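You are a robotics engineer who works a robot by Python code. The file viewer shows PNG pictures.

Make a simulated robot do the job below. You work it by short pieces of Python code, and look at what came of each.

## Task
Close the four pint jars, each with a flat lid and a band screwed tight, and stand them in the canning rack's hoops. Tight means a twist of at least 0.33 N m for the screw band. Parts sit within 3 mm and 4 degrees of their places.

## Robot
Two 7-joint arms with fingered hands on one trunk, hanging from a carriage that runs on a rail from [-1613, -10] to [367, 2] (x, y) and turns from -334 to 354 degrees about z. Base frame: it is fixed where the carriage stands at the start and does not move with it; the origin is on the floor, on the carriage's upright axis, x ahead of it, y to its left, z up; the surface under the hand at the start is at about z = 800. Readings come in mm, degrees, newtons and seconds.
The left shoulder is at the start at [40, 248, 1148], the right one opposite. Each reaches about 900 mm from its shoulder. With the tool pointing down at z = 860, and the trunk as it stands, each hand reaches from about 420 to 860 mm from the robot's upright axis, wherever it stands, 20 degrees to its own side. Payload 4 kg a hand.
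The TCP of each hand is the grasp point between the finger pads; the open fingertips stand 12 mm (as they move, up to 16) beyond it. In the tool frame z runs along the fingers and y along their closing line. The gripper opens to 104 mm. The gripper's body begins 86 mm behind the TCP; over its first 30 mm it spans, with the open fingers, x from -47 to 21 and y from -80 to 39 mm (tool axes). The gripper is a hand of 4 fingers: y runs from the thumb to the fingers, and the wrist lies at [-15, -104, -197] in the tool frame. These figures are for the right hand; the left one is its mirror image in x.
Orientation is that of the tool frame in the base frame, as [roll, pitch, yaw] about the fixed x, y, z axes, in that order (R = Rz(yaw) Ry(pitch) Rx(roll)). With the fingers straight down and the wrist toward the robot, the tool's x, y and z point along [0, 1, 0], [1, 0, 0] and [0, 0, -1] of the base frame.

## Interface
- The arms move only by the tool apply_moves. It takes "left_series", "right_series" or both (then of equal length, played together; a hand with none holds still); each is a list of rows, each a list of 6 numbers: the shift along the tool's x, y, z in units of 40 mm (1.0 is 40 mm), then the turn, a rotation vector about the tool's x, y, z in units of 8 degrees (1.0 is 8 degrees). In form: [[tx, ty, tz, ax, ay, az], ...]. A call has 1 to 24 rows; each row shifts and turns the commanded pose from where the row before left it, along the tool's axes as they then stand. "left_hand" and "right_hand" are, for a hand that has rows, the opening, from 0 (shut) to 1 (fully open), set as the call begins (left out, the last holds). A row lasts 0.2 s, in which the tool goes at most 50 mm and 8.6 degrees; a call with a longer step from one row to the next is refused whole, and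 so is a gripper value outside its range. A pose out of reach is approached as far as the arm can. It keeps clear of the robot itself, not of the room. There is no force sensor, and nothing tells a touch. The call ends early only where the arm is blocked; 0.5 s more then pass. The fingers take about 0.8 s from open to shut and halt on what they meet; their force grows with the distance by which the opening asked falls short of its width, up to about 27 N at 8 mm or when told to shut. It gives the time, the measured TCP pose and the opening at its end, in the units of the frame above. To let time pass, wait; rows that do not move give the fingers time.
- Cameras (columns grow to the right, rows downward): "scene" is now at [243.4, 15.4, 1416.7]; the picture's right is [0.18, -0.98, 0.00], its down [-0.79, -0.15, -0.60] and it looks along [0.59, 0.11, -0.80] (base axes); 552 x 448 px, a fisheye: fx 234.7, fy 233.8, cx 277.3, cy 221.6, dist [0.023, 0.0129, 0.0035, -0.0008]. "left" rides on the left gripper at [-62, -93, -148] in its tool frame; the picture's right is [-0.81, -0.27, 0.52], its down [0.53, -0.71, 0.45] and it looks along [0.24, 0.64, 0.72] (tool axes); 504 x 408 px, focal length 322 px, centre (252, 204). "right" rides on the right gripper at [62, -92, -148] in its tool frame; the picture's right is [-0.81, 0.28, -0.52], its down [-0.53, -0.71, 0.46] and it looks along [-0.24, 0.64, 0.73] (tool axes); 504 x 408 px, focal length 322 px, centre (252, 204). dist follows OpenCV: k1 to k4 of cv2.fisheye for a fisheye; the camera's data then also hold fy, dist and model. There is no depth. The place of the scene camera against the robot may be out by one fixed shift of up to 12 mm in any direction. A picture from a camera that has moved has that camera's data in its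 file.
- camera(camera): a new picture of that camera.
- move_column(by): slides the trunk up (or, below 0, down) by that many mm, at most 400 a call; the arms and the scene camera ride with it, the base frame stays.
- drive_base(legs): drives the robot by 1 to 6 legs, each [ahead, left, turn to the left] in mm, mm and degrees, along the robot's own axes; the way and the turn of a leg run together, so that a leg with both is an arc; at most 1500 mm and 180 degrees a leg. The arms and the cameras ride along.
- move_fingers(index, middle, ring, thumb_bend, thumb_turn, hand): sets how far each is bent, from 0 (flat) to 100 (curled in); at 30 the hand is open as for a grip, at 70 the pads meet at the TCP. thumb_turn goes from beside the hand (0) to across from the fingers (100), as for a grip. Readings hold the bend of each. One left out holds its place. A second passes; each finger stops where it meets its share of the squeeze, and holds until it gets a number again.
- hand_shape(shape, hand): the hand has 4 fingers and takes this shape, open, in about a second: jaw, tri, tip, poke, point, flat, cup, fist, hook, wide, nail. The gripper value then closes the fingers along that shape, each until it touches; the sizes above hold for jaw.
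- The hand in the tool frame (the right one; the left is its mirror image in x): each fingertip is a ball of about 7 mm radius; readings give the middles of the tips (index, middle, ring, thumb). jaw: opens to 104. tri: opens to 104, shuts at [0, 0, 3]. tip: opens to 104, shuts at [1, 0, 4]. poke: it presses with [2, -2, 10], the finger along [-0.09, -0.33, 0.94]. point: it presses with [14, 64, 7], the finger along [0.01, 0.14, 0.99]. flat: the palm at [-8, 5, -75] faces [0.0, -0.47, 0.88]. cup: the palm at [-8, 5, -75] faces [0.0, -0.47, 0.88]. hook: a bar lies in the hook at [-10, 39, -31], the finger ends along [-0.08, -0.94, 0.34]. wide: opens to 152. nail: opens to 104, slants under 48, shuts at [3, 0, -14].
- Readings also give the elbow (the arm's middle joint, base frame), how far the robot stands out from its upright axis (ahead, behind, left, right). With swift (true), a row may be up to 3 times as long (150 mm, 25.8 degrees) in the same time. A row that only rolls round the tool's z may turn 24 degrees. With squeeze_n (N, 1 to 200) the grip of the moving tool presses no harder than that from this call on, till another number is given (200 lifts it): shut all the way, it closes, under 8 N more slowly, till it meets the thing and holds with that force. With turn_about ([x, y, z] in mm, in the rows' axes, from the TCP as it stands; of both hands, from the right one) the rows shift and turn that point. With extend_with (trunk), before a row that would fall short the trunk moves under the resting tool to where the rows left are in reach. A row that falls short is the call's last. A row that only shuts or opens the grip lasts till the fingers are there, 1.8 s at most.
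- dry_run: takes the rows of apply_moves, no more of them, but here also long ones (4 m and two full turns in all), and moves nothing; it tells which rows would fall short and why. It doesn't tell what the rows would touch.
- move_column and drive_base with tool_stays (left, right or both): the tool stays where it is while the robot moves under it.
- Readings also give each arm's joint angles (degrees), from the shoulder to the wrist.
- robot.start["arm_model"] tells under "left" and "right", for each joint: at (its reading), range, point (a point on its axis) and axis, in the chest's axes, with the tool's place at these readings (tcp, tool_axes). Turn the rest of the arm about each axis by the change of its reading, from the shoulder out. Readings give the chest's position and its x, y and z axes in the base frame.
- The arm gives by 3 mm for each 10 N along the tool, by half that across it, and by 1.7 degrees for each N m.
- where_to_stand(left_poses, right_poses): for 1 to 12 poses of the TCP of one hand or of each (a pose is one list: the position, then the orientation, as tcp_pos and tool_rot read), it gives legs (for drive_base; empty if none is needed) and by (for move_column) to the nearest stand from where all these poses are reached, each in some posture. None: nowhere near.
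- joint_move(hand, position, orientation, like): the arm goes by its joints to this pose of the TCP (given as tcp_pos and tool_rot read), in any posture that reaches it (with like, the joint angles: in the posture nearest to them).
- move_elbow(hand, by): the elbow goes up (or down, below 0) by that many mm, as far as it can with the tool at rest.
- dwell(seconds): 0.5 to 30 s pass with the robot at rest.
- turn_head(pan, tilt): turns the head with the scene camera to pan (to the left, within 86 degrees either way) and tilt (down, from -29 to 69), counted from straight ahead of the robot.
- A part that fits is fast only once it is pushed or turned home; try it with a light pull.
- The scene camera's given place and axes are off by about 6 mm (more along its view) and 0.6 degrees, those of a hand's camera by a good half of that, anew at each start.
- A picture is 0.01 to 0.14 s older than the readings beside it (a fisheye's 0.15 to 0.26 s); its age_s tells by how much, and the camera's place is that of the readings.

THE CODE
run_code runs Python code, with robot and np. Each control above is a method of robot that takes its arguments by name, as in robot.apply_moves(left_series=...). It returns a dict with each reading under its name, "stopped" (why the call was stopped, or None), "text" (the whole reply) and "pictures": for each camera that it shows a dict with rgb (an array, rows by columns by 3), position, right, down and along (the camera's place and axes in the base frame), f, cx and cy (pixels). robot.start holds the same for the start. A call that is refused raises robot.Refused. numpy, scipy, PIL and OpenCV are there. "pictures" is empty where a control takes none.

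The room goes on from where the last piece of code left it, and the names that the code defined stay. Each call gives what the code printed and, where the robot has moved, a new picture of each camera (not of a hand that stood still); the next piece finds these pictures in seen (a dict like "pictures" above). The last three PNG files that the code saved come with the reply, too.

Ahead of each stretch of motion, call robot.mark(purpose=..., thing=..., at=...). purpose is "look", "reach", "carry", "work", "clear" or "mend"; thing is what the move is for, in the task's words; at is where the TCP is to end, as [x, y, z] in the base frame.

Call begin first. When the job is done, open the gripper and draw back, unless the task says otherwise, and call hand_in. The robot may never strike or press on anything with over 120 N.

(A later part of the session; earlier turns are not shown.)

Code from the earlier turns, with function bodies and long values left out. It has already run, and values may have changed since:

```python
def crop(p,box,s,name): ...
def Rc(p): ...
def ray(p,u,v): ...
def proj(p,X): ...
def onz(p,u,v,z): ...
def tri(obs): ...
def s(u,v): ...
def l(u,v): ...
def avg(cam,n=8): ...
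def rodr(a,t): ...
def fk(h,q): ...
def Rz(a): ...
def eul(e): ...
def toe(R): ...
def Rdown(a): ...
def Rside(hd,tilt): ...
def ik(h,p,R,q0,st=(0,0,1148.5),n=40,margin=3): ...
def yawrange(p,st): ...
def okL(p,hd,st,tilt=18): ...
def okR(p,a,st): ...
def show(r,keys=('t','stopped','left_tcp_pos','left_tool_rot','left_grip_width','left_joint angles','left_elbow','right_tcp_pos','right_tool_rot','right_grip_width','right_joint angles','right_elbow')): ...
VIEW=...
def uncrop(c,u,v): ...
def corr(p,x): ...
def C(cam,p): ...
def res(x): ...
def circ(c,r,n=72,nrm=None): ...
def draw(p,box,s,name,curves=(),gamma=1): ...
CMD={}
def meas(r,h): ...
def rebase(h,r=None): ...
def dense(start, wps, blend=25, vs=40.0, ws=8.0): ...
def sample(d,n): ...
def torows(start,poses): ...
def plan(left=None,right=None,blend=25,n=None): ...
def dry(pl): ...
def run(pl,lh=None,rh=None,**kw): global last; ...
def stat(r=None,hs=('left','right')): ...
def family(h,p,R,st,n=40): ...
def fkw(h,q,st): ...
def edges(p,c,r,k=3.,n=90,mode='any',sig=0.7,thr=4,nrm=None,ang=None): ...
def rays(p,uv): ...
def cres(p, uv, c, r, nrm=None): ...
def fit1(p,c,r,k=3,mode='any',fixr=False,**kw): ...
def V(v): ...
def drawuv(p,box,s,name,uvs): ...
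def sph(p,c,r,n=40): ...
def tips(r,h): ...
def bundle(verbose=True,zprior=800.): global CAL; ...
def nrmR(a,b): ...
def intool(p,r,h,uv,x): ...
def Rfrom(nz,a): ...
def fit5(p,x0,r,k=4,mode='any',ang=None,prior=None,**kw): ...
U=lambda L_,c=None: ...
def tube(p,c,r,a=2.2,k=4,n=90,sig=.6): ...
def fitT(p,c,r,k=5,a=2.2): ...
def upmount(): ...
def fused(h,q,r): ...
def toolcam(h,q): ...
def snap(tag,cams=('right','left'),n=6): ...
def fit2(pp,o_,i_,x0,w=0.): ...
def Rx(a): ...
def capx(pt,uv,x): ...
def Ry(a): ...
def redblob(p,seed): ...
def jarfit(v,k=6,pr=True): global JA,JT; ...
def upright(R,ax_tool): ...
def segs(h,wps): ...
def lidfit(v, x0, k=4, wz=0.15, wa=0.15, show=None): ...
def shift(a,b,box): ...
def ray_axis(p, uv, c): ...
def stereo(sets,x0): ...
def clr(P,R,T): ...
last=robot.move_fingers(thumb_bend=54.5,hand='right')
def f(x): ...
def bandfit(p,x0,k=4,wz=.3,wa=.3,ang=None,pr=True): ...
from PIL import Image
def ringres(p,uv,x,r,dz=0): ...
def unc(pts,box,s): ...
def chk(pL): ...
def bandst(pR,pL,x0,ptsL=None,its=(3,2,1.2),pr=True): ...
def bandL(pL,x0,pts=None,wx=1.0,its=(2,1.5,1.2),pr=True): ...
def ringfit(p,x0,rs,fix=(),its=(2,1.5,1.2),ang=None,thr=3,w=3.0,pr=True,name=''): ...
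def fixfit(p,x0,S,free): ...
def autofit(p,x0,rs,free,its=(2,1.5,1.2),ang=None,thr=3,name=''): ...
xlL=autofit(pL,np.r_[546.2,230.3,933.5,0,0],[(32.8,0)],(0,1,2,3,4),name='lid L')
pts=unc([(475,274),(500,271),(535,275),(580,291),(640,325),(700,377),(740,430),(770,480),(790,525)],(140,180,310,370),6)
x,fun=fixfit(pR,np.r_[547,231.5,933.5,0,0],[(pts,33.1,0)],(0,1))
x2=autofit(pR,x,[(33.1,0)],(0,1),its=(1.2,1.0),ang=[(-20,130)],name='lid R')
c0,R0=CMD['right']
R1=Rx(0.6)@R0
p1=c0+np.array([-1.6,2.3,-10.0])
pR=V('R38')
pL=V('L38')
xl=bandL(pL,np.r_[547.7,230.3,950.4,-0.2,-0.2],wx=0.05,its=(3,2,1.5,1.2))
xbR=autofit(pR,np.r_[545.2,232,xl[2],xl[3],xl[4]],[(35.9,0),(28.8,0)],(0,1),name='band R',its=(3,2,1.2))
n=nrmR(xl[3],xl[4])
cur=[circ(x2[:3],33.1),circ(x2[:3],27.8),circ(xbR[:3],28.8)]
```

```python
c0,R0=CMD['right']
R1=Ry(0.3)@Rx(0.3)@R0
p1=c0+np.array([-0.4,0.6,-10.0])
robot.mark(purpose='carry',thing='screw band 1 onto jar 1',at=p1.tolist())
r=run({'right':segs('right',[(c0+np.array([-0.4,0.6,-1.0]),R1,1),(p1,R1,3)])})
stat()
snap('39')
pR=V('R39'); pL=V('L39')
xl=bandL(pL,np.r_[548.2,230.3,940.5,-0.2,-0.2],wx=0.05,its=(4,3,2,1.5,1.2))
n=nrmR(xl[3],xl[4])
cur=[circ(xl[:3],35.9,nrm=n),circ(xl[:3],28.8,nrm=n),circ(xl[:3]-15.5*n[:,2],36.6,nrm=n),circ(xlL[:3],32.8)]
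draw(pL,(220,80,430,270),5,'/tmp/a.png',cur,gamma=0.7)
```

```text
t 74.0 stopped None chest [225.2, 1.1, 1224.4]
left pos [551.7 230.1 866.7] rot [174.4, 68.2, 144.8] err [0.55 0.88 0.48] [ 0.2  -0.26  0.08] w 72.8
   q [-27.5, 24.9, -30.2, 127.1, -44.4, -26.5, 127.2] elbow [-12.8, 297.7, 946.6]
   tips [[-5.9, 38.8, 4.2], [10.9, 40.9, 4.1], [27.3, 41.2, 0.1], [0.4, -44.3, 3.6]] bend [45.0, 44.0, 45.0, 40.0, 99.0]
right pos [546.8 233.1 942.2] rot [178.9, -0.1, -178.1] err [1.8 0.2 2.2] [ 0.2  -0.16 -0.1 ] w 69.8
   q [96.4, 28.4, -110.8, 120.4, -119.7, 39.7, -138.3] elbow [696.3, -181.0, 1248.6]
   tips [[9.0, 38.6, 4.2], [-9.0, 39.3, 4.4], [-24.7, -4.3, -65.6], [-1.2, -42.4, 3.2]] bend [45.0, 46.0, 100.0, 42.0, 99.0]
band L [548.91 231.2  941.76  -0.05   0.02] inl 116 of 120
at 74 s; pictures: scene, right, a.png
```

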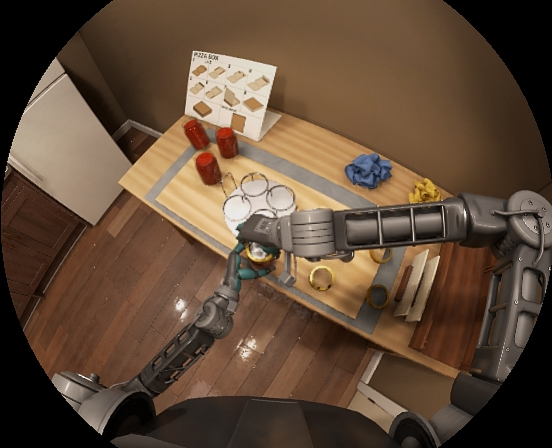

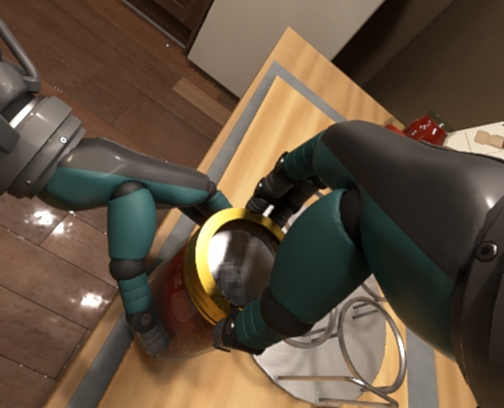

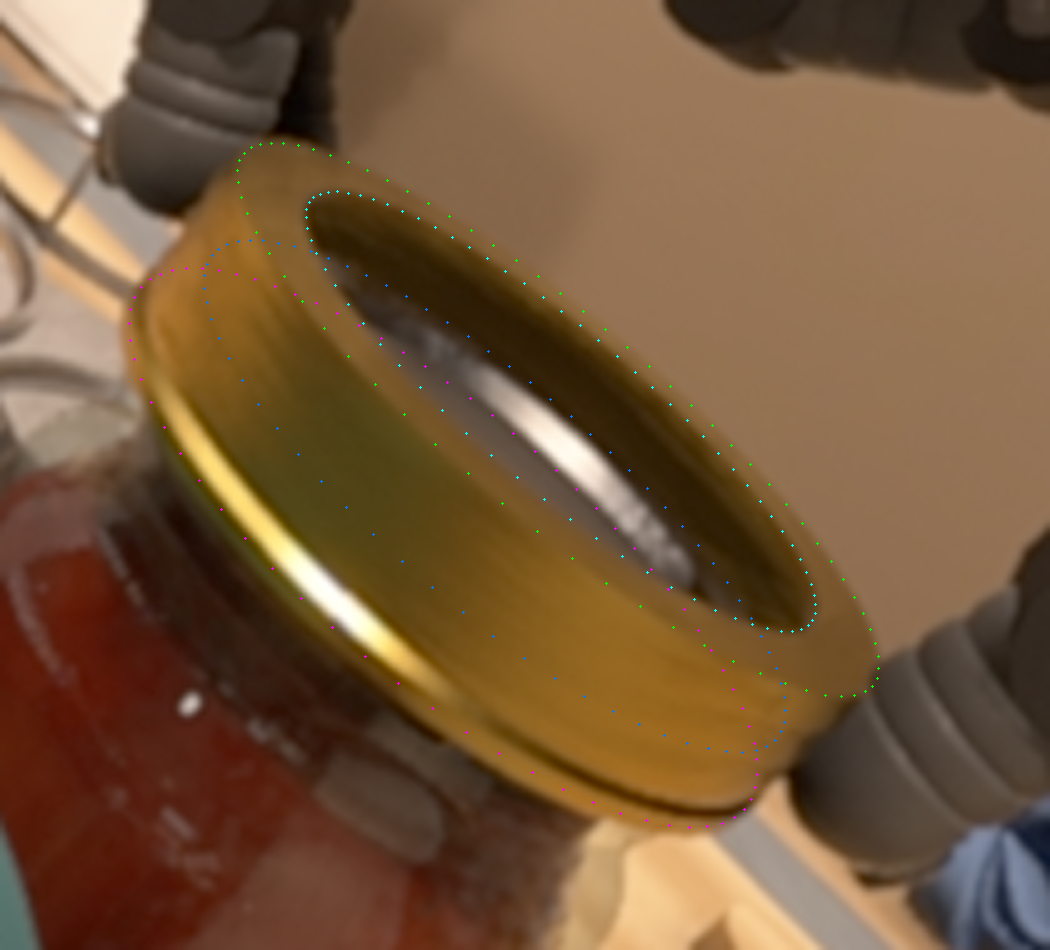

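```python
AX=np.array([547.2,231.4])
BT=np.array([0.3,-1.0,0.0])
def screw(a0,a1,z0,z1,step=12,AX=None,BT=None,off=np.array([0.4,0.3,0])):
    n=int(np.ceil(abs(a1-a0)/step)); w=[]
    for i in range(1,n+1):
        a=a0+(a1-a0)*i/n; R=Rdown(a)
        p=np.r_[AX,z0+(z1-z0)*i/n]-R@BT-off
        w.append((p,R,1))
    return w
print(CMD['right'][0],toe(CMD['right'][1]))
import copy
w=screw(92,-300,940,933,step=20,AX=AX,BT=BT)
pl={'right':segs('right',w)}
print(np.round(pl['right'][:2],3) if not isinstance(pl['right'][0],tuple) else pl['right'][0])
print(dry(pl))
```

```text
[545.  232.9 940. ] [ 179.09   -0.27 -178.  ]
(array([545.8 , 232.59, 939.88]), array([[-1.  ,  0.08, -0.  ],
       [ 0.08,  1.  ,  0.01],
       [ 0.  ,  0.01, -1.  ]]))
every row is in reach
right fingertips at the last pose, as now bent (base frame): [[560.0, 270.0, 928.0], [576.0, 261.0, 928.0], [568.0, 216.0, 998.0], [528.0, 194.0, 929.0]]
at 74 s; pictures: scene
```

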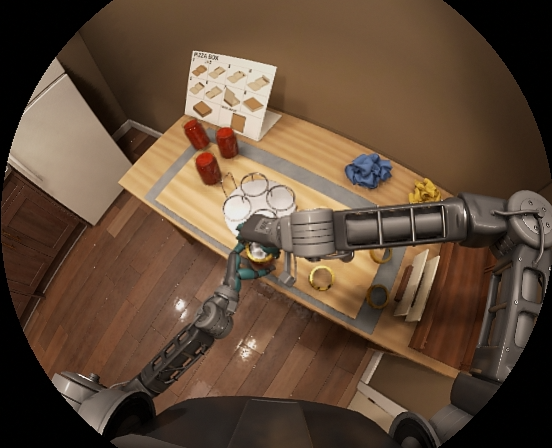

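```python
def screwp(a0,a1,z0,z1,step,AX,BT,off=np.array([0.4,0.3,0]),first=None):
    A=[]
    if first: A=[a0-first]; s=a0-first
    else: s=a0
    n=int(np.ceil(abs(a1-s)/step)); A+=[s+(a1-s)*i/n for i in range(1,n+1)]
    return [(np.r_[AX,z0+(z1-z0)*(a-a0)/(a1-a0)]-Rdown(a)@BT-off,Rdown(a)) for a in A]
pl={'right':screwp(92,-148,940,936.2,15,AX,BT,first=6)}
robot.mark(purpose='work',thing='screw band 1 on jar 1',at=[547,231,937])
r=run(pl)
stat()
snap('40')
pR=V('R40'); pL=V('L40')
Image.fromarray(pL['rgb'].astype('uint8')).resize((1008,816),Image.LANCZOS).save('/tmp/L.png')
```

```text
t 77.9 stopped None chest [225.0, 1.2, 1224.1]
left pos [552.3 230.  864.3] rot [174.3, 68.1, 144.6] err [ 1.15  0.78 -1.92] [ 0.29 -0.2  -0.03] w 72.5
   q [-27.4, 25.0, -30.2, 127.0, -44.2, -26.4, 127.1] elbow [-10.7, 298.5, 945.4]
   tips [[-5.9, 38.8, 4.2], [10.9, 40.9, 4.1], [27.8, 40.7, -0.1], [0.3, -43.0, 3.6]] bend [45.0, 44.0, 45.0, 41.0, 99.0]
right pos [545.9 230.4 937.3] rot [179.7, 0.0, -58.3] err [ 0.11 -0.42  1.1 ] [-0.16  0.25 -0.3 ] w 69.8
   q [82.6, 4.1, -95.0, 76.4, -61.4, 97.2, 68.1] elbow [658.7, -47.5, 1179.2]
   tips [[9.0, 38.6, 4.2], [-9.0, 39.3, 4.4], [-24.7, -4.3, -65.6], [0.3, -43.3, 3.7]] bend [45.0, 46.0, 100.0, 42.0, 99.0]
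at 78 s; pictures: scene, right, L.png
```

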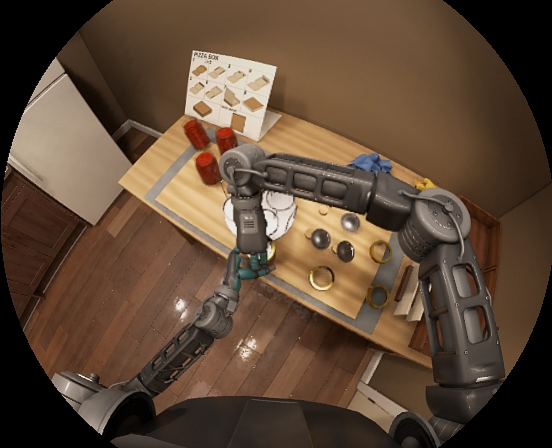

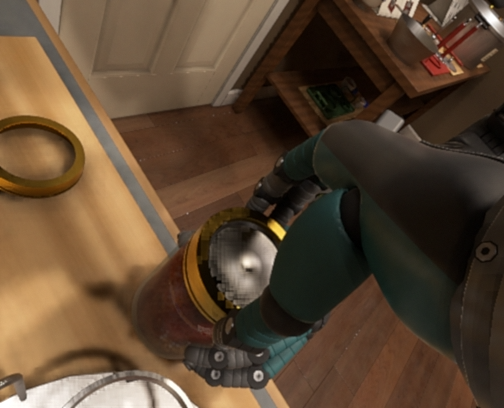

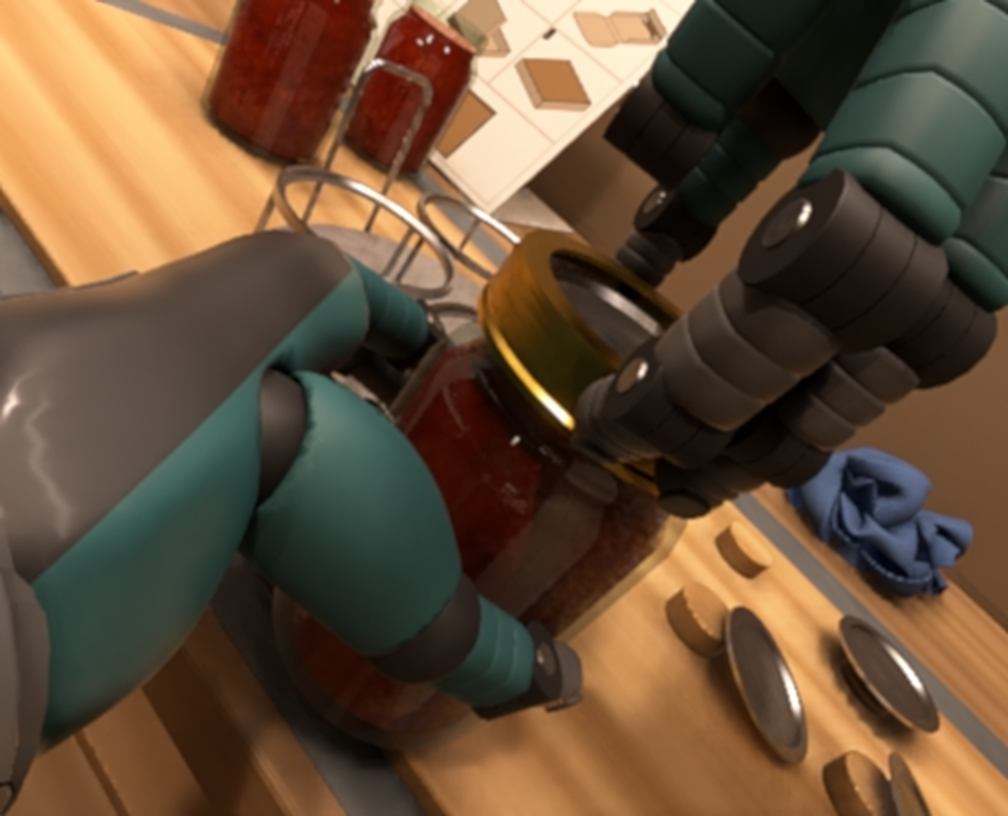

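```python
def reuse(vnew,vold):
    p=dict(V(vold)); p['rgb']=V(vnew)['rgb']; return p
def imshift(a,b,box):
    import cv2
    x0,y0,x1,y1=box
    A=cv2.cvtColor(a['rgb'].astype('uint8'),cv2.COLOR_RGB2GRAY)[y0:y1,x0:x1].astype('float32');B=cv2.cvtColor(b['rgb'].astype('uint8'),cv2.COLOR_RGB2GRAY)[y0:y1,x0:x1].astype('float32')
    w=cv2.createHanningWindow((x1-x0,y1-y0),cv2.CV_32F)
    return np.round(cv2.phaseCorrelate(A,B,w)[0],2)
print(imshift(V('L39'),V('L40'),(100,0,300,110)))
pL=reuse('L40','L39')
print(pL.keys())
x39=xl.copy()
for z in (937,938.5):
    x=autofit(pL,np.r_[548.9,231.2,z,0,0],[(28.8,0)],(2,),its=(3,2,1.2),ang=[(0,170)],name='band')
cur=[circ(x[:3],35.9),circ(x[:3],28.8),circ(x[:3]-[0,0,15.5],36.6)]
draw(pL,(220,80,430,270),5,'/tmp/a.png',cur,gamma=0.7)
```

```text
[-0.8  0.1]
dict_keys(['position', 'right', 'down', 'along', 'f', 'cx', 'cy', 'age_s', 'rgb', 'raw', 'tool'])
band [548.9  231.2  937.58   0.     0.  ] inl 33 of 44
band [548.9  231.2  937.58   0.     0.  ] inl 33 of 44
at 78 s; pictures: a.png
```

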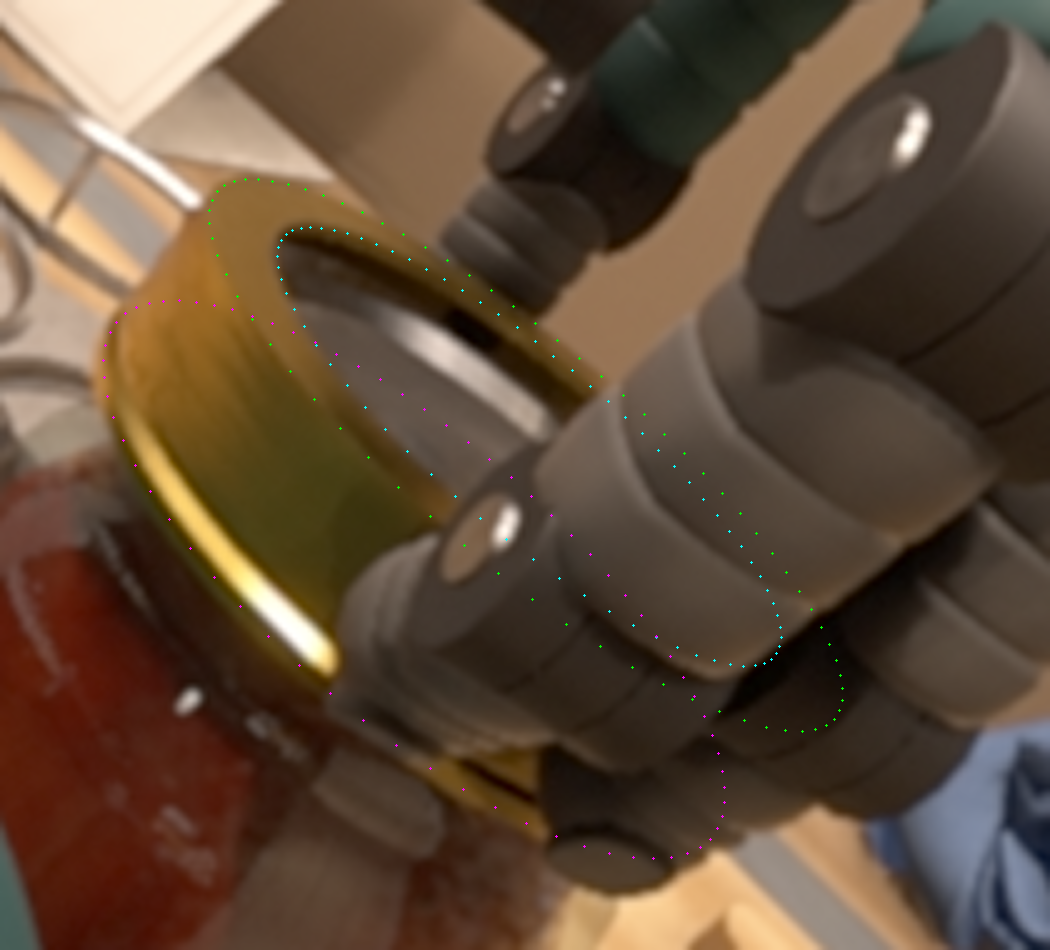

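```python
print([l for l in last['text'].split('\n') if 'allow' in l])
for a1 in (-330,-360,-390):
    pl={'right':screwp(-148,a1,936.2,933,15,AX,BT)}
    print(a1,dry(pl))
print([ (j['range']) for j in robot.start['arm_model']['right']['joints']] if 'joints' in robot.start['arm_model']['right'] else robot.start['arm_model']['right'].keys())
```

```text
["right joints allow a turn about the tool's z of: [90.0, -260.0]"]
-330 every row is in reach
right fingertips at the last pose, as now bent (base frame): [[578.0, 259.0, 930.0], [587.0, 243.0, 930.0], [557.0, 208.0, 1000.0], [511.0, 210.0, 930.0]]
-360 every row is in reach
right fingertips at the last pose, as now bent (base frame): [[587.0, 240.0, 929.0], [587.0, 222.0, 929.0], [544.0, 206.0, 999.0], [505.0, 231.0, 929.0]]
-390 every row is in reach
right fingertips at the last pose, as now bent (base frame): [[586.0, 219.0, 929.0], [577.0, 203.0, 929.0], [532.0, 211.0, 999.0], [511.0, 252.0, 929.0]]
dict_keys(['at', 'range', 'point', 'axis', 'slides', 'tcp', 'tool_axes'])
at 78 s; pictures: scene
```

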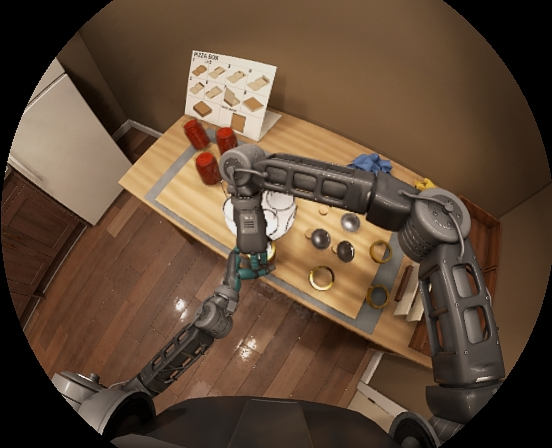

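```python
print(robot.start['arm_model']['right']['range'])
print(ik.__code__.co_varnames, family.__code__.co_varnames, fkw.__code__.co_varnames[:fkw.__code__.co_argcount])
q=np.array(last['right_joint angles'],float)
st=(225,26.9,1224.3)
for a in range(-160,-400,-20):
    o=ik('right',np.r_[AX,935],Rdown(a),q,st)
    try:
        q=np.array(o[0]); print(a,np.round(q),[np.round(t,1) for t in o[1:]])
    except Exception as ex: print(a,o)
```

```text
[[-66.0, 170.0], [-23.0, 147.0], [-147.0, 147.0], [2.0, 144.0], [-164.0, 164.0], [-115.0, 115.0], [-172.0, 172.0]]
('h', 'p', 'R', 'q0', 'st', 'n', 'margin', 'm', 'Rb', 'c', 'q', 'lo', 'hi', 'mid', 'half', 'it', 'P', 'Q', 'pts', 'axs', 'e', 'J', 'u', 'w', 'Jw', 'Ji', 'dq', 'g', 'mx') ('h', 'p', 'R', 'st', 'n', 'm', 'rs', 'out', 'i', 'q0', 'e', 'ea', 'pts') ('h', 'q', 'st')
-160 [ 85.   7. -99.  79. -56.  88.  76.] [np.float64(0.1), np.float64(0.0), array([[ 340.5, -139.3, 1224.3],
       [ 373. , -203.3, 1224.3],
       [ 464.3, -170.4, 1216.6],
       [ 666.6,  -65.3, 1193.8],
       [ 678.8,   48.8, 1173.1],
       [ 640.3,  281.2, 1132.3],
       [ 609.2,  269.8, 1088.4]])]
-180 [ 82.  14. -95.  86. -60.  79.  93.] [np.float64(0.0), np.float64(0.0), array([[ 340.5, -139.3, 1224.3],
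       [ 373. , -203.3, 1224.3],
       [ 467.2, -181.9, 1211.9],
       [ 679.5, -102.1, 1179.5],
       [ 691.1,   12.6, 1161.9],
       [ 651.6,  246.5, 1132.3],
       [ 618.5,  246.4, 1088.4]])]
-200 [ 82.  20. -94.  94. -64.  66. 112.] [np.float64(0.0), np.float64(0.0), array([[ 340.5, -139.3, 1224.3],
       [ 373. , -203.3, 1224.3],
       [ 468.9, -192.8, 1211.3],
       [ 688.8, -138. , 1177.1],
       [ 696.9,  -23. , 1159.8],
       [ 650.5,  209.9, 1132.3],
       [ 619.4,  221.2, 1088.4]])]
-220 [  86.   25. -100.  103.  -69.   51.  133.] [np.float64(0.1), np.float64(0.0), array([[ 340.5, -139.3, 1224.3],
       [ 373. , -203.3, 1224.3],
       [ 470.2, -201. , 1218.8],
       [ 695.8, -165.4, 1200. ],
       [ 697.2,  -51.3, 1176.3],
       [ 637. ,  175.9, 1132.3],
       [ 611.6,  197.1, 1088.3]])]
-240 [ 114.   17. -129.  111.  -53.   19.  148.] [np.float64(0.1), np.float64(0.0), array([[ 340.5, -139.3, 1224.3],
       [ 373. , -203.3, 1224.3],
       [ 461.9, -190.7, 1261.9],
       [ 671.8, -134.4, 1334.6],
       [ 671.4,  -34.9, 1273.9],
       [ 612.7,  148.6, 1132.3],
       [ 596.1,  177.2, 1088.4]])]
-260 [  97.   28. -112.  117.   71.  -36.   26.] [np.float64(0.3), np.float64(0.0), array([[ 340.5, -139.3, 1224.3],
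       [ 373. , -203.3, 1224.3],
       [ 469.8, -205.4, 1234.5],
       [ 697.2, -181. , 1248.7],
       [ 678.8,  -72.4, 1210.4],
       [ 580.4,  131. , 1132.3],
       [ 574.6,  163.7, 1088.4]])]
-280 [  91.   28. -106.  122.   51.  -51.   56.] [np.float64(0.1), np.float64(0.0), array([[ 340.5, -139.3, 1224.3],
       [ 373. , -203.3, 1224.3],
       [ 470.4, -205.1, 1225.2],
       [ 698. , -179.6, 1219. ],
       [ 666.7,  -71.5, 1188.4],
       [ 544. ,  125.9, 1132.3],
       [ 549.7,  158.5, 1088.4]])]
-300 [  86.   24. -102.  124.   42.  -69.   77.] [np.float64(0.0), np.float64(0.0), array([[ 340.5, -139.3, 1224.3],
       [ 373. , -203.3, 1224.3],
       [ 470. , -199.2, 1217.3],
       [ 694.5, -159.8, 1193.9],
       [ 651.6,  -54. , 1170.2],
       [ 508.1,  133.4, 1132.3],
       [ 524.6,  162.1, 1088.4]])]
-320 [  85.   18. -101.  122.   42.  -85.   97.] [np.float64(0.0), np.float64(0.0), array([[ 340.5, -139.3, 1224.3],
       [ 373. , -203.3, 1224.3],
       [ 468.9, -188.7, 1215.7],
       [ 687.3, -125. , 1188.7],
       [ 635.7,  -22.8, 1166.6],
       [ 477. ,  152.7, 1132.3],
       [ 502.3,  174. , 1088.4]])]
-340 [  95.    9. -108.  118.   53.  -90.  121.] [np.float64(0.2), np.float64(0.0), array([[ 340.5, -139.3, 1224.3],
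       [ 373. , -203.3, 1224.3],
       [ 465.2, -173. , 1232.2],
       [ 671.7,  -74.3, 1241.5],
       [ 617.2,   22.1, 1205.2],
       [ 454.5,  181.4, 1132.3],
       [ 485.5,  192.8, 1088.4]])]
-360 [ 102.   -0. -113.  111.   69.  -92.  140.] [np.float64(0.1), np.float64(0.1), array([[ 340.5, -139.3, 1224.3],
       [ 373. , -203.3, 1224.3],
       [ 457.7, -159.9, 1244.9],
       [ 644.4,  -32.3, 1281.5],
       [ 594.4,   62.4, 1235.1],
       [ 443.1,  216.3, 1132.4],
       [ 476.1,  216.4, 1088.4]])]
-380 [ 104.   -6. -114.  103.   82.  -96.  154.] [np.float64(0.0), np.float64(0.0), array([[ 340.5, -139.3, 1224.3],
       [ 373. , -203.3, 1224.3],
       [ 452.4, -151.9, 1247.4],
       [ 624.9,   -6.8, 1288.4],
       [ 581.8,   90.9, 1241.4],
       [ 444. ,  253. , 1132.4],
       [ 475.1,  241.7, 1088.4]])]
at 78 s; pictures: none, as the robot has not moved
```

```python
pl={'right':screwp(-148,-230,936.2,934.9,14,AX,BT)}
robot.mark(purpose='work',thing='screw band 1 on jar 1',at=[547,231,935])
r=run(pl)
stat()
snap('41')
pL=reuse('L41','L39')
print(imshift(V('L39'),V('L41'),(100,0,300,110)))
x=autofit(pL,np.r_[548.9,231.2,936.2,0,0],[(28.8,0)],(2,),its=(3,2,1.2),name='band')
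cur=[circ(x[:3],35.9),circ(x[:3],28.8),circ(x[:3]-[0,0,15.5],36.6)]
draw(pL,(220,80,430,270),5,'/tmp/a.png',cur,gamma=0.7)
```

```text
t 79.5 stopped None chest [225.0, 1.1, 1224.1]
left pos [552.4 229.8 864.4] rot [174.3, 68.2, 144.6] err [ 1.25  0.58 -1.82] [ 0.23 -0.28 -0.03] w 72.5
   q [-27.4, 25.0, -30.2, 127.0, -44.3, -26.4, 127.1] elbow [-10.7, 298.5, 945.4]
   tips [[-5.9, 38.8, 4.2], [10.9, 40.9, 4.1], [27.8, 40.7, -0.1], [0.3, -43.0, 3.6]] bend [45.0, 44.0, 45.0, 41.0, 99.0]
right pos [546.2 232.9 936.3] rot [179.8, -0.2, -140.0] err [-0.19  0.84  1.4 ] [ 0.02  0.28 -0.  ] w 68.3
   q [86.0, 27.8, -100.0, 106.7, -77.4, 46.5, 147.5] elbow [695.6, -179.1, 1200.8]
   tips [[9.0, 38.6, 4.2], [-9.0, 39.3, 4.4], [-24.7, -4.3, -65.6], [-0.2, -42.8, 3.3]] bend [45.0, 46.0, 100.0, 43.0, 99.0]
[-0.98  0.24]
band [548.9  231.2  936.18   0.     0.  ] inl 84 of 104
at 79 s; pictures: scene, right, a.png
```

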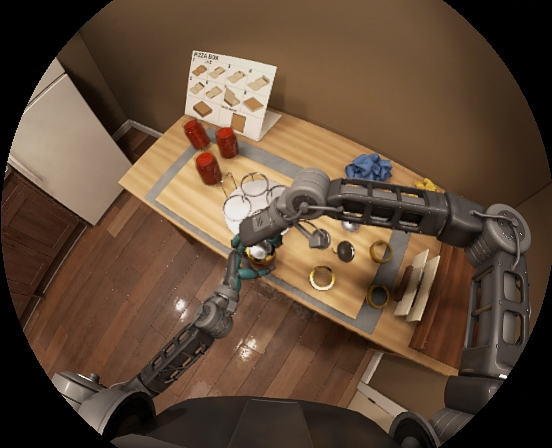

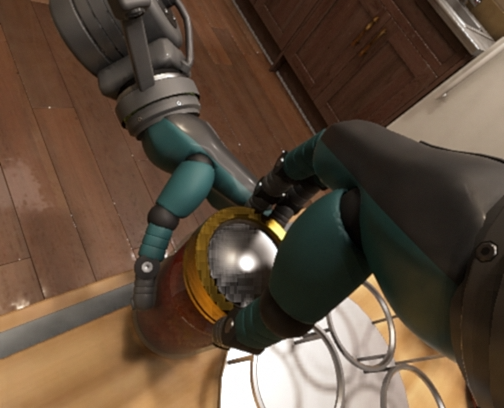

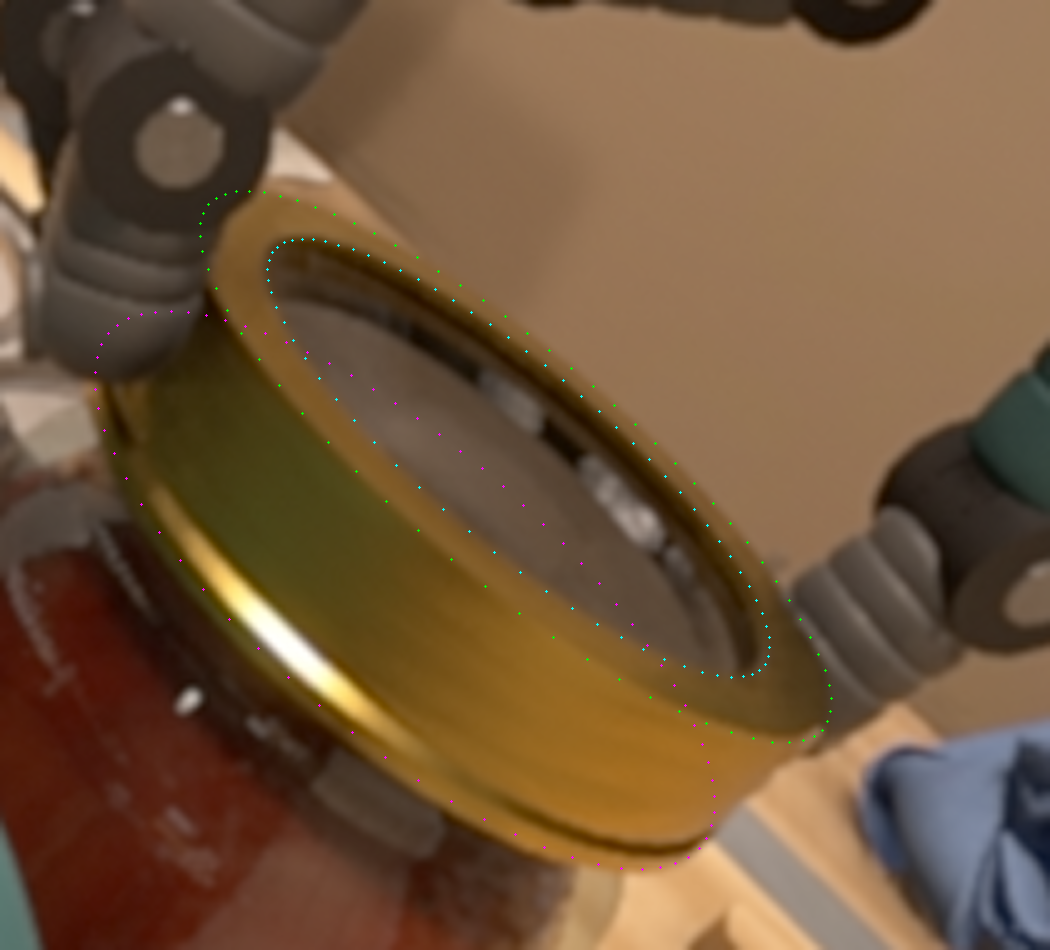

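```python
BT2=np.array([0.0,0.3,0.0])
pl={'right':screwp(-230,90,934.9,932.6,22,AX,BT2,first=-2)}
print(len(pl['right']))
robot.mark(purpose='reach',thing='screw band 1, new grip',at=[547,231,932.6])
r=run(pl,rh=0.92)
stat(hs=('right',))
snap('42')
pL=reuse('L42','L39')
x=autofit(pL,np.r_[548.9,231.2,936.2,0,0],[(28.8,0)],(2,),its=(3,2,1.2),name='band')
P,R=VIEW['R42'][1]['tool']
xb=autofit(V('R42'),np.r_[546,232,936.2,0,0],[(35.9,0),(28.8,0)],(0,1),its=(4,3,2,1.2),name='band R')
print(np.round(R.T@(xb[:3]-P),2))
Image.fromarray(pL['rgb'].astype('uint8')).resize((1008,816),Image.LANCZOS).save('/tmp/L.png')
```

```text
16
t 83.1 stopped None chest [223.3, 1.3, 1225.2]
right pos [547.3 230.1 931.9] rot [180.0, 0.3, -179.6] err [ 0.5 -0.7 -0.7] [ 0.  -0.3  0.4] w 96.2
   q [105.9, 23.4, -120.6, 120.3, -121.9, 33.3, -127.5] elbow [687.7, -159.2, 1294.4]
   tips [[9.3, 50.8, 5.3], [-9.0, 55.7, 3.0], [-25.3, -6.8, -54.8], [0.1, -54.9, 3.2]] bend [34.0, 33.0, 95.0, 32.0, 97.0]
band [548.9  231.2  936.17   0.     0.  ] inl 87 of 120
band R [546.39 233.38 936.2    0.     0.  ] inl 81 of 128
[ 0.81  3.   -4.45]
at 83 s; pictures: scene, right, L.png
```

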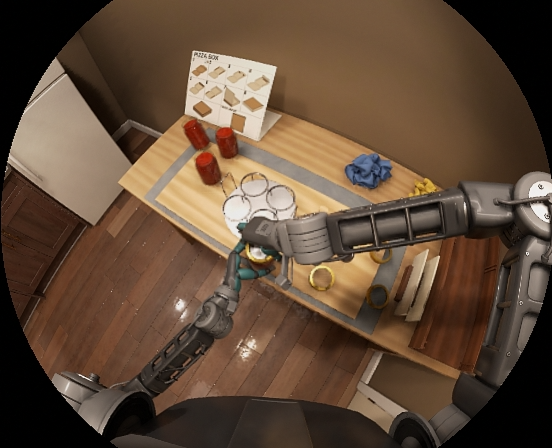

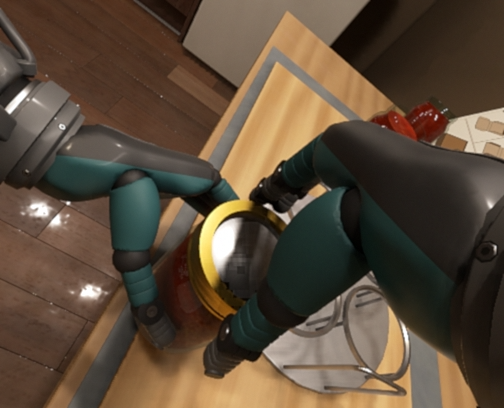

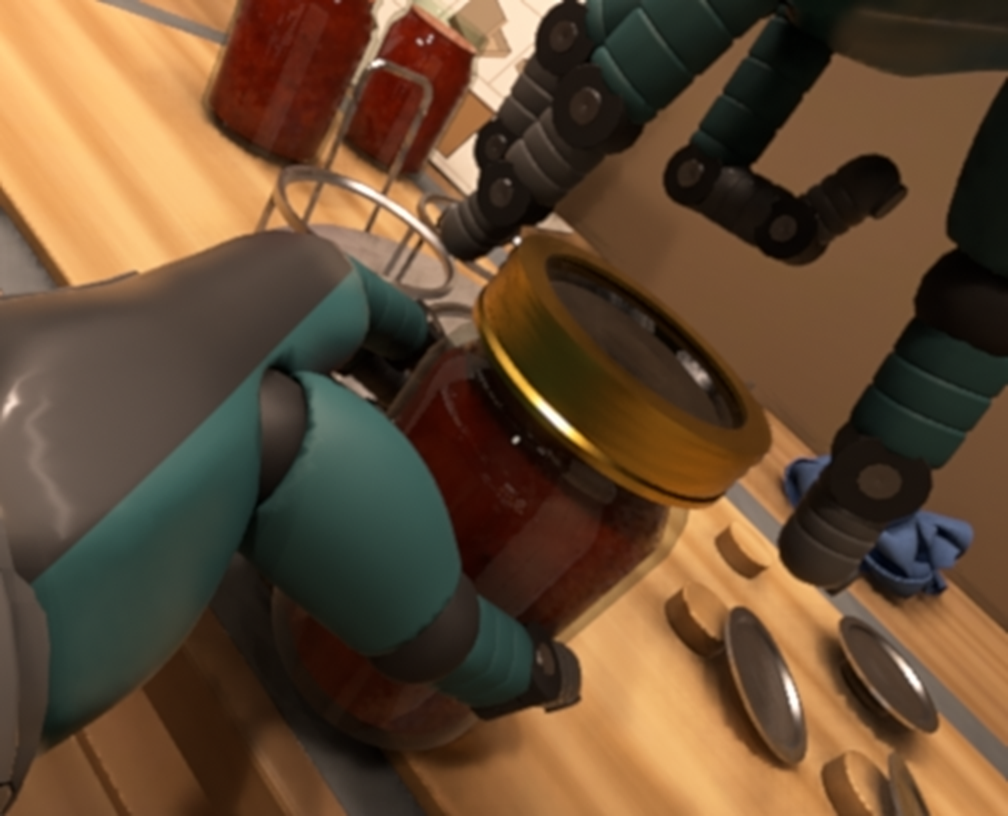

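```python
c0,R0=CMD['right']
p1=c0+np.array([-0.5,2.0,0.3])
robot.mark(purpose='work',thing='screw band 1 tight',at=[547,231,932])
r=run({'right':[(p1,R0)]},rh=0.0,squeeze_n=200)
r=run({'right':[(p1,R0)]*2})
def tq(r=None):
    r=r or last
    a=r['right_tool_rot'][2]-90; ac=toe(CMD['right'][1])[2]-90
    print('lag %.2f'%(((a-ac+180)%360)-180),'pos',r['right_tcp_pos'],'tips',[t for i,t in enumerate(r['right_fingertips']) if i!=2],'w',r['right_grip_width'])
    print('   L',r['left_tcp_pos'],r['left_tool_rot'],r['left_fingertips'])
tq()
AX=np.array([546.9,232.2])
pl={'right':screwp(90,30,932.9,931.9,12,AX,BT2)}
r=run(pl); tq()
snap('43')
pL=reuse('L43','L39')
print(imshift(V('L39'),V('L43'),(100,0,300,110)))
x=autofit(pL,np.r_[548.9,231.2,935.2,0,0],[(28.8,0)],(2,),its=(2,1.2),name='band')
Image.fromarray(pL['rgb'].astype('uint8')).resize((1008,816),Image.LANCZOS).save('/tmp/L.png')
```

```text
lag 0.10 pos [547.8, 231.9, 933.9] tips [[8.6, 42.6, 7.4], [-8.9, 40.8, 3.6], [1.0, -41.2, 2.8]] w 72.3
   L [552.2, 230.1, 864.7] [174.4, 68.2, 144.7] [[-6.3, 40.0, 3.8], [10.9, 40.9, 4.1], [26.4, 40.4, -0.1], [0.3, -43.0, 3.6]]
lag 0.10 pos [545.9, 232.3, 931.8] tips [[8.6, 42.6, 7.4], [-8.9, 40.8, 3.6], [0.2, -40.7, 3.4]] w 70.1
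   L [552.4, 230.1, 864.6] [174.5, 68.1, 144.6] [[-6.3, 40.0, 3.8], [10.9, 40.9, 4.1], [26.4, 40.4, -0.1], [0.3, -43.0, 3.6]]
[-0.73  0.09]
band [548.9  231.2  935.05   0.     0.  ] inl 15 of 40
at 87 s; pictures: scene, right, L.png
```

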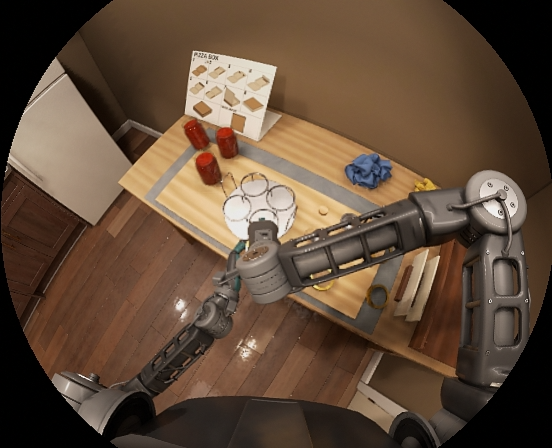

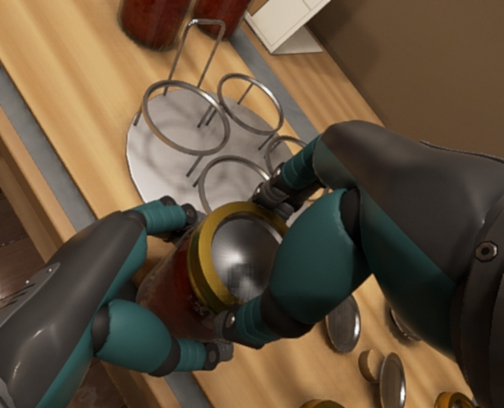

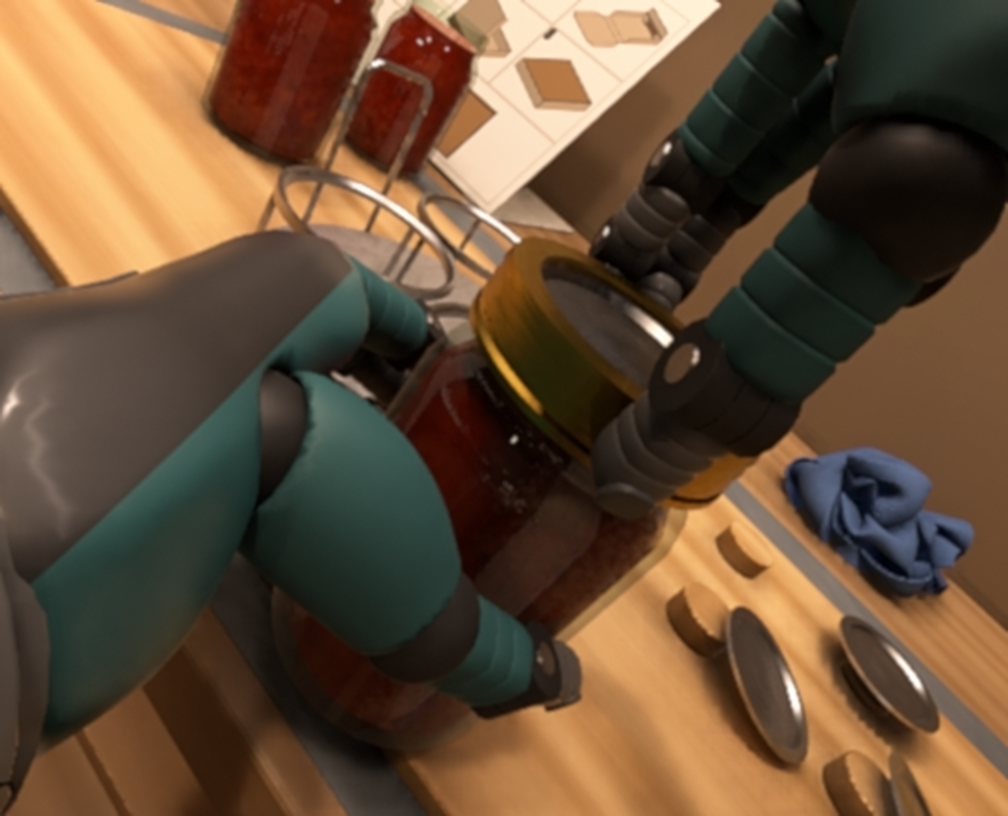

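```python
def lag(r=None):
    r=r or last
    return ((r['right_tool_rot'][2]-toe(CMD['right'][1])[2]+180)%360)-180
a=30; z=931.9
imgs=[V('L43')]
for i in range(4):
    r=run({'right':screwp(a,a-14,z,z-0.2,7,AX,BT2)}); a-=14; z-=0.2
    tq()
    q=robot.camera(camera='left')['pictures']['left']; imgs.append(q)
    print(a,'bg',imshift(imgs[0],q,(100,0,300,110)),'jar',imshift(imgs[0],q,(215,215,275,275)))
    if lag()>0.5: break
Image.fromarray(np.hstack([np.array(Image.fromarray(p['rgb'].astype('uint8')).crop((180,100,400,340)).resize((660,720),Image.LANCZOS)) for p in (imgs[0],imgs[-1])])).save('/tmp/L.png')
```

```text
lag 0.40 pos [545.6, 232.4, 931.5] tips [[8.6, 42.6, 7.4], [-8.9, 40.8, 3.6], [0.2, -40.7, 3.4]] w 68.7
   L [552.4, 230.0, 864.6] [174.5, 68.1, 144.7] [[-6.3, 40.0, 3.8], [10.9, 42.5, 3.3], [26.4, 40.4, -0.1], [0.3, -43.0, 3.6]]
16 bg [-0.01 -0.01] jar [0.18 0.  ]
lag 0.10 pos [544.3, 232.0, 931.5] tips [[8.6, 42.6, 7.4], [-8.9, 40.8, 3.6], [0.2, -40.7, 3.4]] w 68.7
   L [552.3, 230.1, 864.6] [174.5, 68.1, 144.7] [[-6.3, 40.0, 3.8], [10.9, 42.5, 3.3], [26.4, 40.4, -0.1], [0.3, -43.0, 3.6]]
2 bg [ 0.13 -0.05] jar [-0.09  0.01]
lag 0.30 pos [544.4, 232.0, 931.3] tips [[8.6, 42.6, 7.4], [-8.9, 40.8, 3.6], [0.2, -40.7, 3.4]] w 68.6
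   L [552.5, 229.9, 864.6] [174.5, 68.1, 144.7] [[-6.3, 40.0, 3.8], [10.9, 42.5, 3.3], [26.4, 40.4, -0.1], [0.3, -43.0, 3.6]]
-12 bg [0.11 0.09] jar [0.21 0.04]
lag 0.10 pos [544.7, 232.2, 931.1] tips [[8.9, 40.9, 7.6], [-8.9, 40.8, 3.6], [0.2, -40.7, 3.4]] w 67.7
   L [552.6, 229.4, 865.7] [174.8, 68.1, 144.9] [[-6.3, 40.0, 3.8], [11.0, 41.1, 3.9], [26.4, 40.4, -0.1], [0.3, -43.0, 3.6]]
-26 bg [-0.14 -0.46] jar [ 0.32 -0.19]
at 90 s; pictures: scene, right, L.png
```

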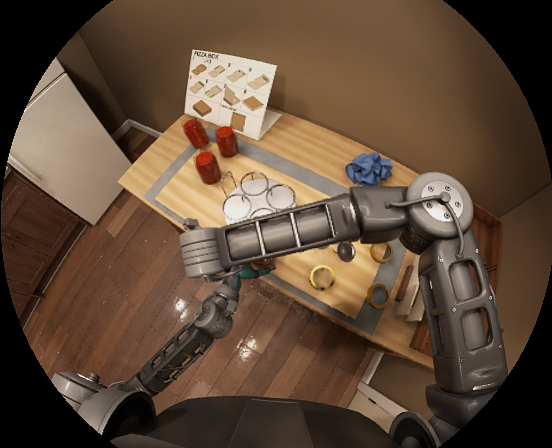

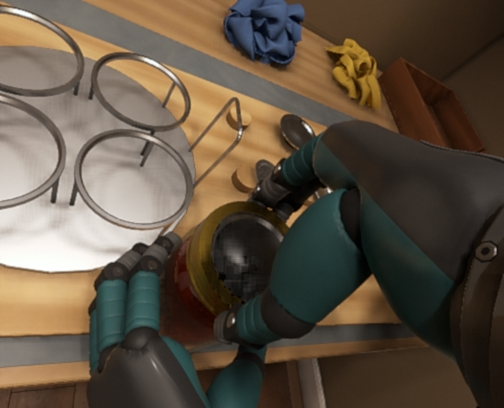

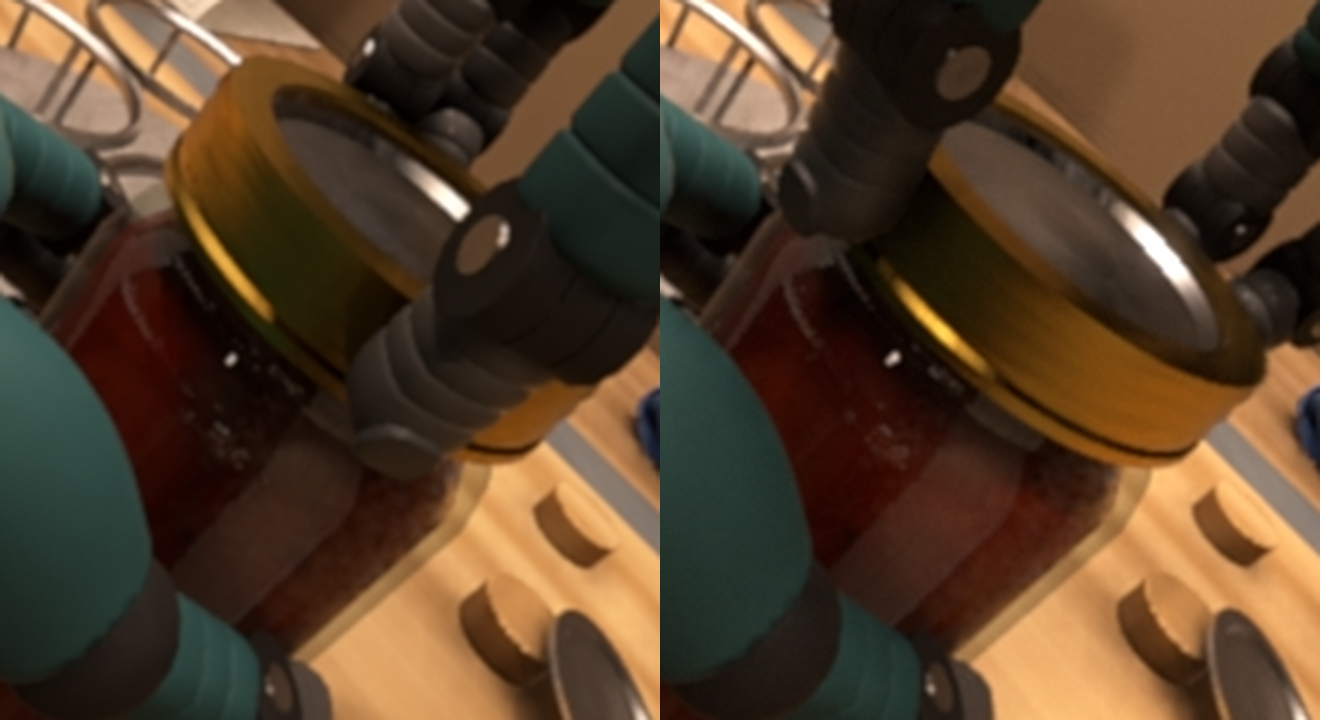

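```python
def withimg(q,vold='L39'):
    p=dict(V(vold)); p['rgb']=q['rgb']; return p
def bandz(p,c=(548.9,231.2),z0=935,name=''):
    out=[]
    x=autofit(p,np.r_[c,z0,0,0],[(36.6,-15.5)],(2,),its=(2.5,1.5),ang=[(190,265)],name=name+' bead')
    return x
for nm,p in [('39',V('L39')),('41',reuse('L41','L39')),('42',reuse('L42','L39')),('43',reuse('L43','L39'))]+[(str(i),withimg(q)) for i,q in enumerate(imgs[1:])]:
    bandz(p,z0=941.8 if nm=='39' else (936 if nm in('41','42') else 934.7),name=nm)
ims=[np.array(Image.fromarray(p['rgb'].astype('uint8')).crop((215,195,345,315)).resize((520,480),Image.LANCZOS)).astype(float) for p in imgs[:1]+imgs[2:]]
ims=[255*(np.clip(i/160,0,1))**0.7 for i in ims]
Image.fromarray(np.vstack([np.hstack(ims[:2]),np.hstack(ims[2:])]).astype('uint8')).save('/tmp/L.png')
```

```text
39 bead [548.9  231.2  942.77   0.     0.  ] inl 19 of 23
41 bead [548.9  231.2  935.36   0.     0.  ] inl 20 of 21
42 bead [548.9  231.2  935.31   0.     0.  ] inl 19 of 22
43 bead [548.9  231.2  934.55   0.     0.  ] inl 10 of 19
0 bead [548.9  231.2  934.34   0.     0.  ] inl 12 of 19
1 bead [548.9  231.2  934.15   0.     0.  ] inl 14 of 21
2 bead [548.9 231.2 933.8   0.    0. ] inl 16 of 23
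3 bead [548.9  231.2  933.96   0.     0.  ] inl 16 of 23
at 90 s; pictures: L.png
```

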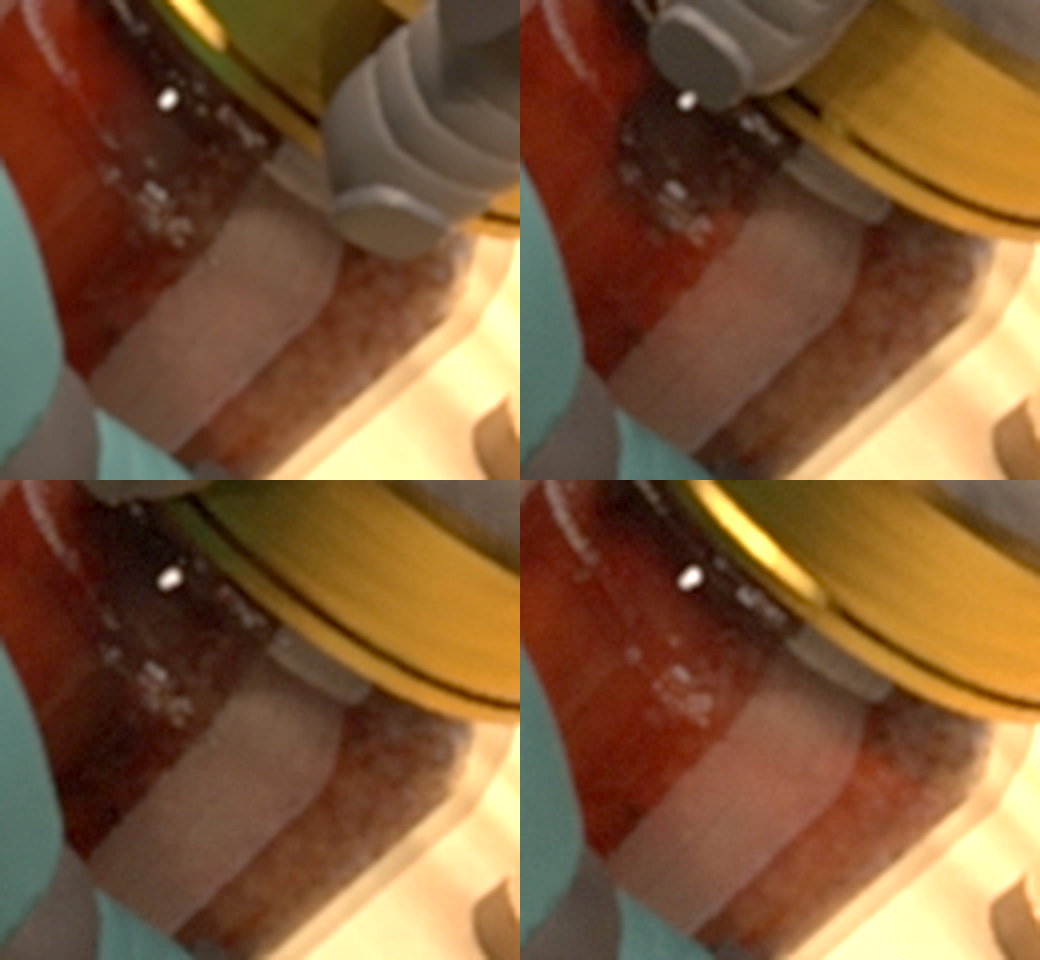

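```python
import cv2
from scipy import ndimage as ndi
def unwrap(p,c,r,th,zs):
    T,Z=np.meshgrid(np.radians(th),zs)
    X=np.stack([c[0]+r*np.cos(T),c[1]+r*np.sin(T),Z],-1).reshape(-1,3)
    uv=np.array(proj(p,X)); 
    if uv.shape[0]==2: uv=uv.T
    im=p['rgb'].astype('float32')
    return cv2.remap(im,uv[:,0].reshape(T.shape).astype('float32'),uv[:,1].reshape(T.shape).astype('float32'),cv2.INTER_CUBIC)
th=np.arange(150,270,0.5); zs=np.arange(912,875,-0.3)
us=[]
for q in [V('L39'),V('L42')]+imgs:
    u=unwrap(withimg(q),(548.5,231.2),34.5,th,zs)[...,0]
    u=u-ndi.gaussian_filter(u,6); us.append(ndi.gaussian_filter(u,1))
Image.fromarray(np.clip(128+12*np.vstack(us),0,255).astype('uint8')).resize((720,len(zs)*7*3//2),Image.LANCZOS).save('/tmp/L.png')
def rotshift(a,b,cols=(140,205),rows=(5,110),rng=50):
    A=a[rows[0]:rows[1],cols[0]:cols[1]]; out=[]
    for s in range(-rng,min(rng,a.shape[1]-cols[1])):
        B=b[rows[0]:rows[1],cols[0]+s:cols[1]+s]
        out.append((np.corrcoef(A.ravel(),B.ravel())[0,1],s*0.5))
    out.sort(reverse=True); return np.round(out[:3],2).tolist()
for i in range(1,7): print(i,rotshift(us[i-1],us[i],cols=(160,215)))
```

```text
1 [[0.68, -0.5], [0.66, -1.0], [0.65, 0.0]]
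2 [[0.8, 0.0], [0.79, -0.5], [0.76, 0.5]]
3 [[0.9, 0.0], [0.88, 0.5], [0.88, -0.5]]
4 [[0.9, 0.0], [0.89, 0.5], [0.88, -0.5]]
5 [[0.93, 0.0], [0.93, 0.5], [0.89, -0.5]]
6 [[0.85, 0.0], [0.85, 0.5], [0.81, -0.5]]
at 90 s; pictures: L.png
```

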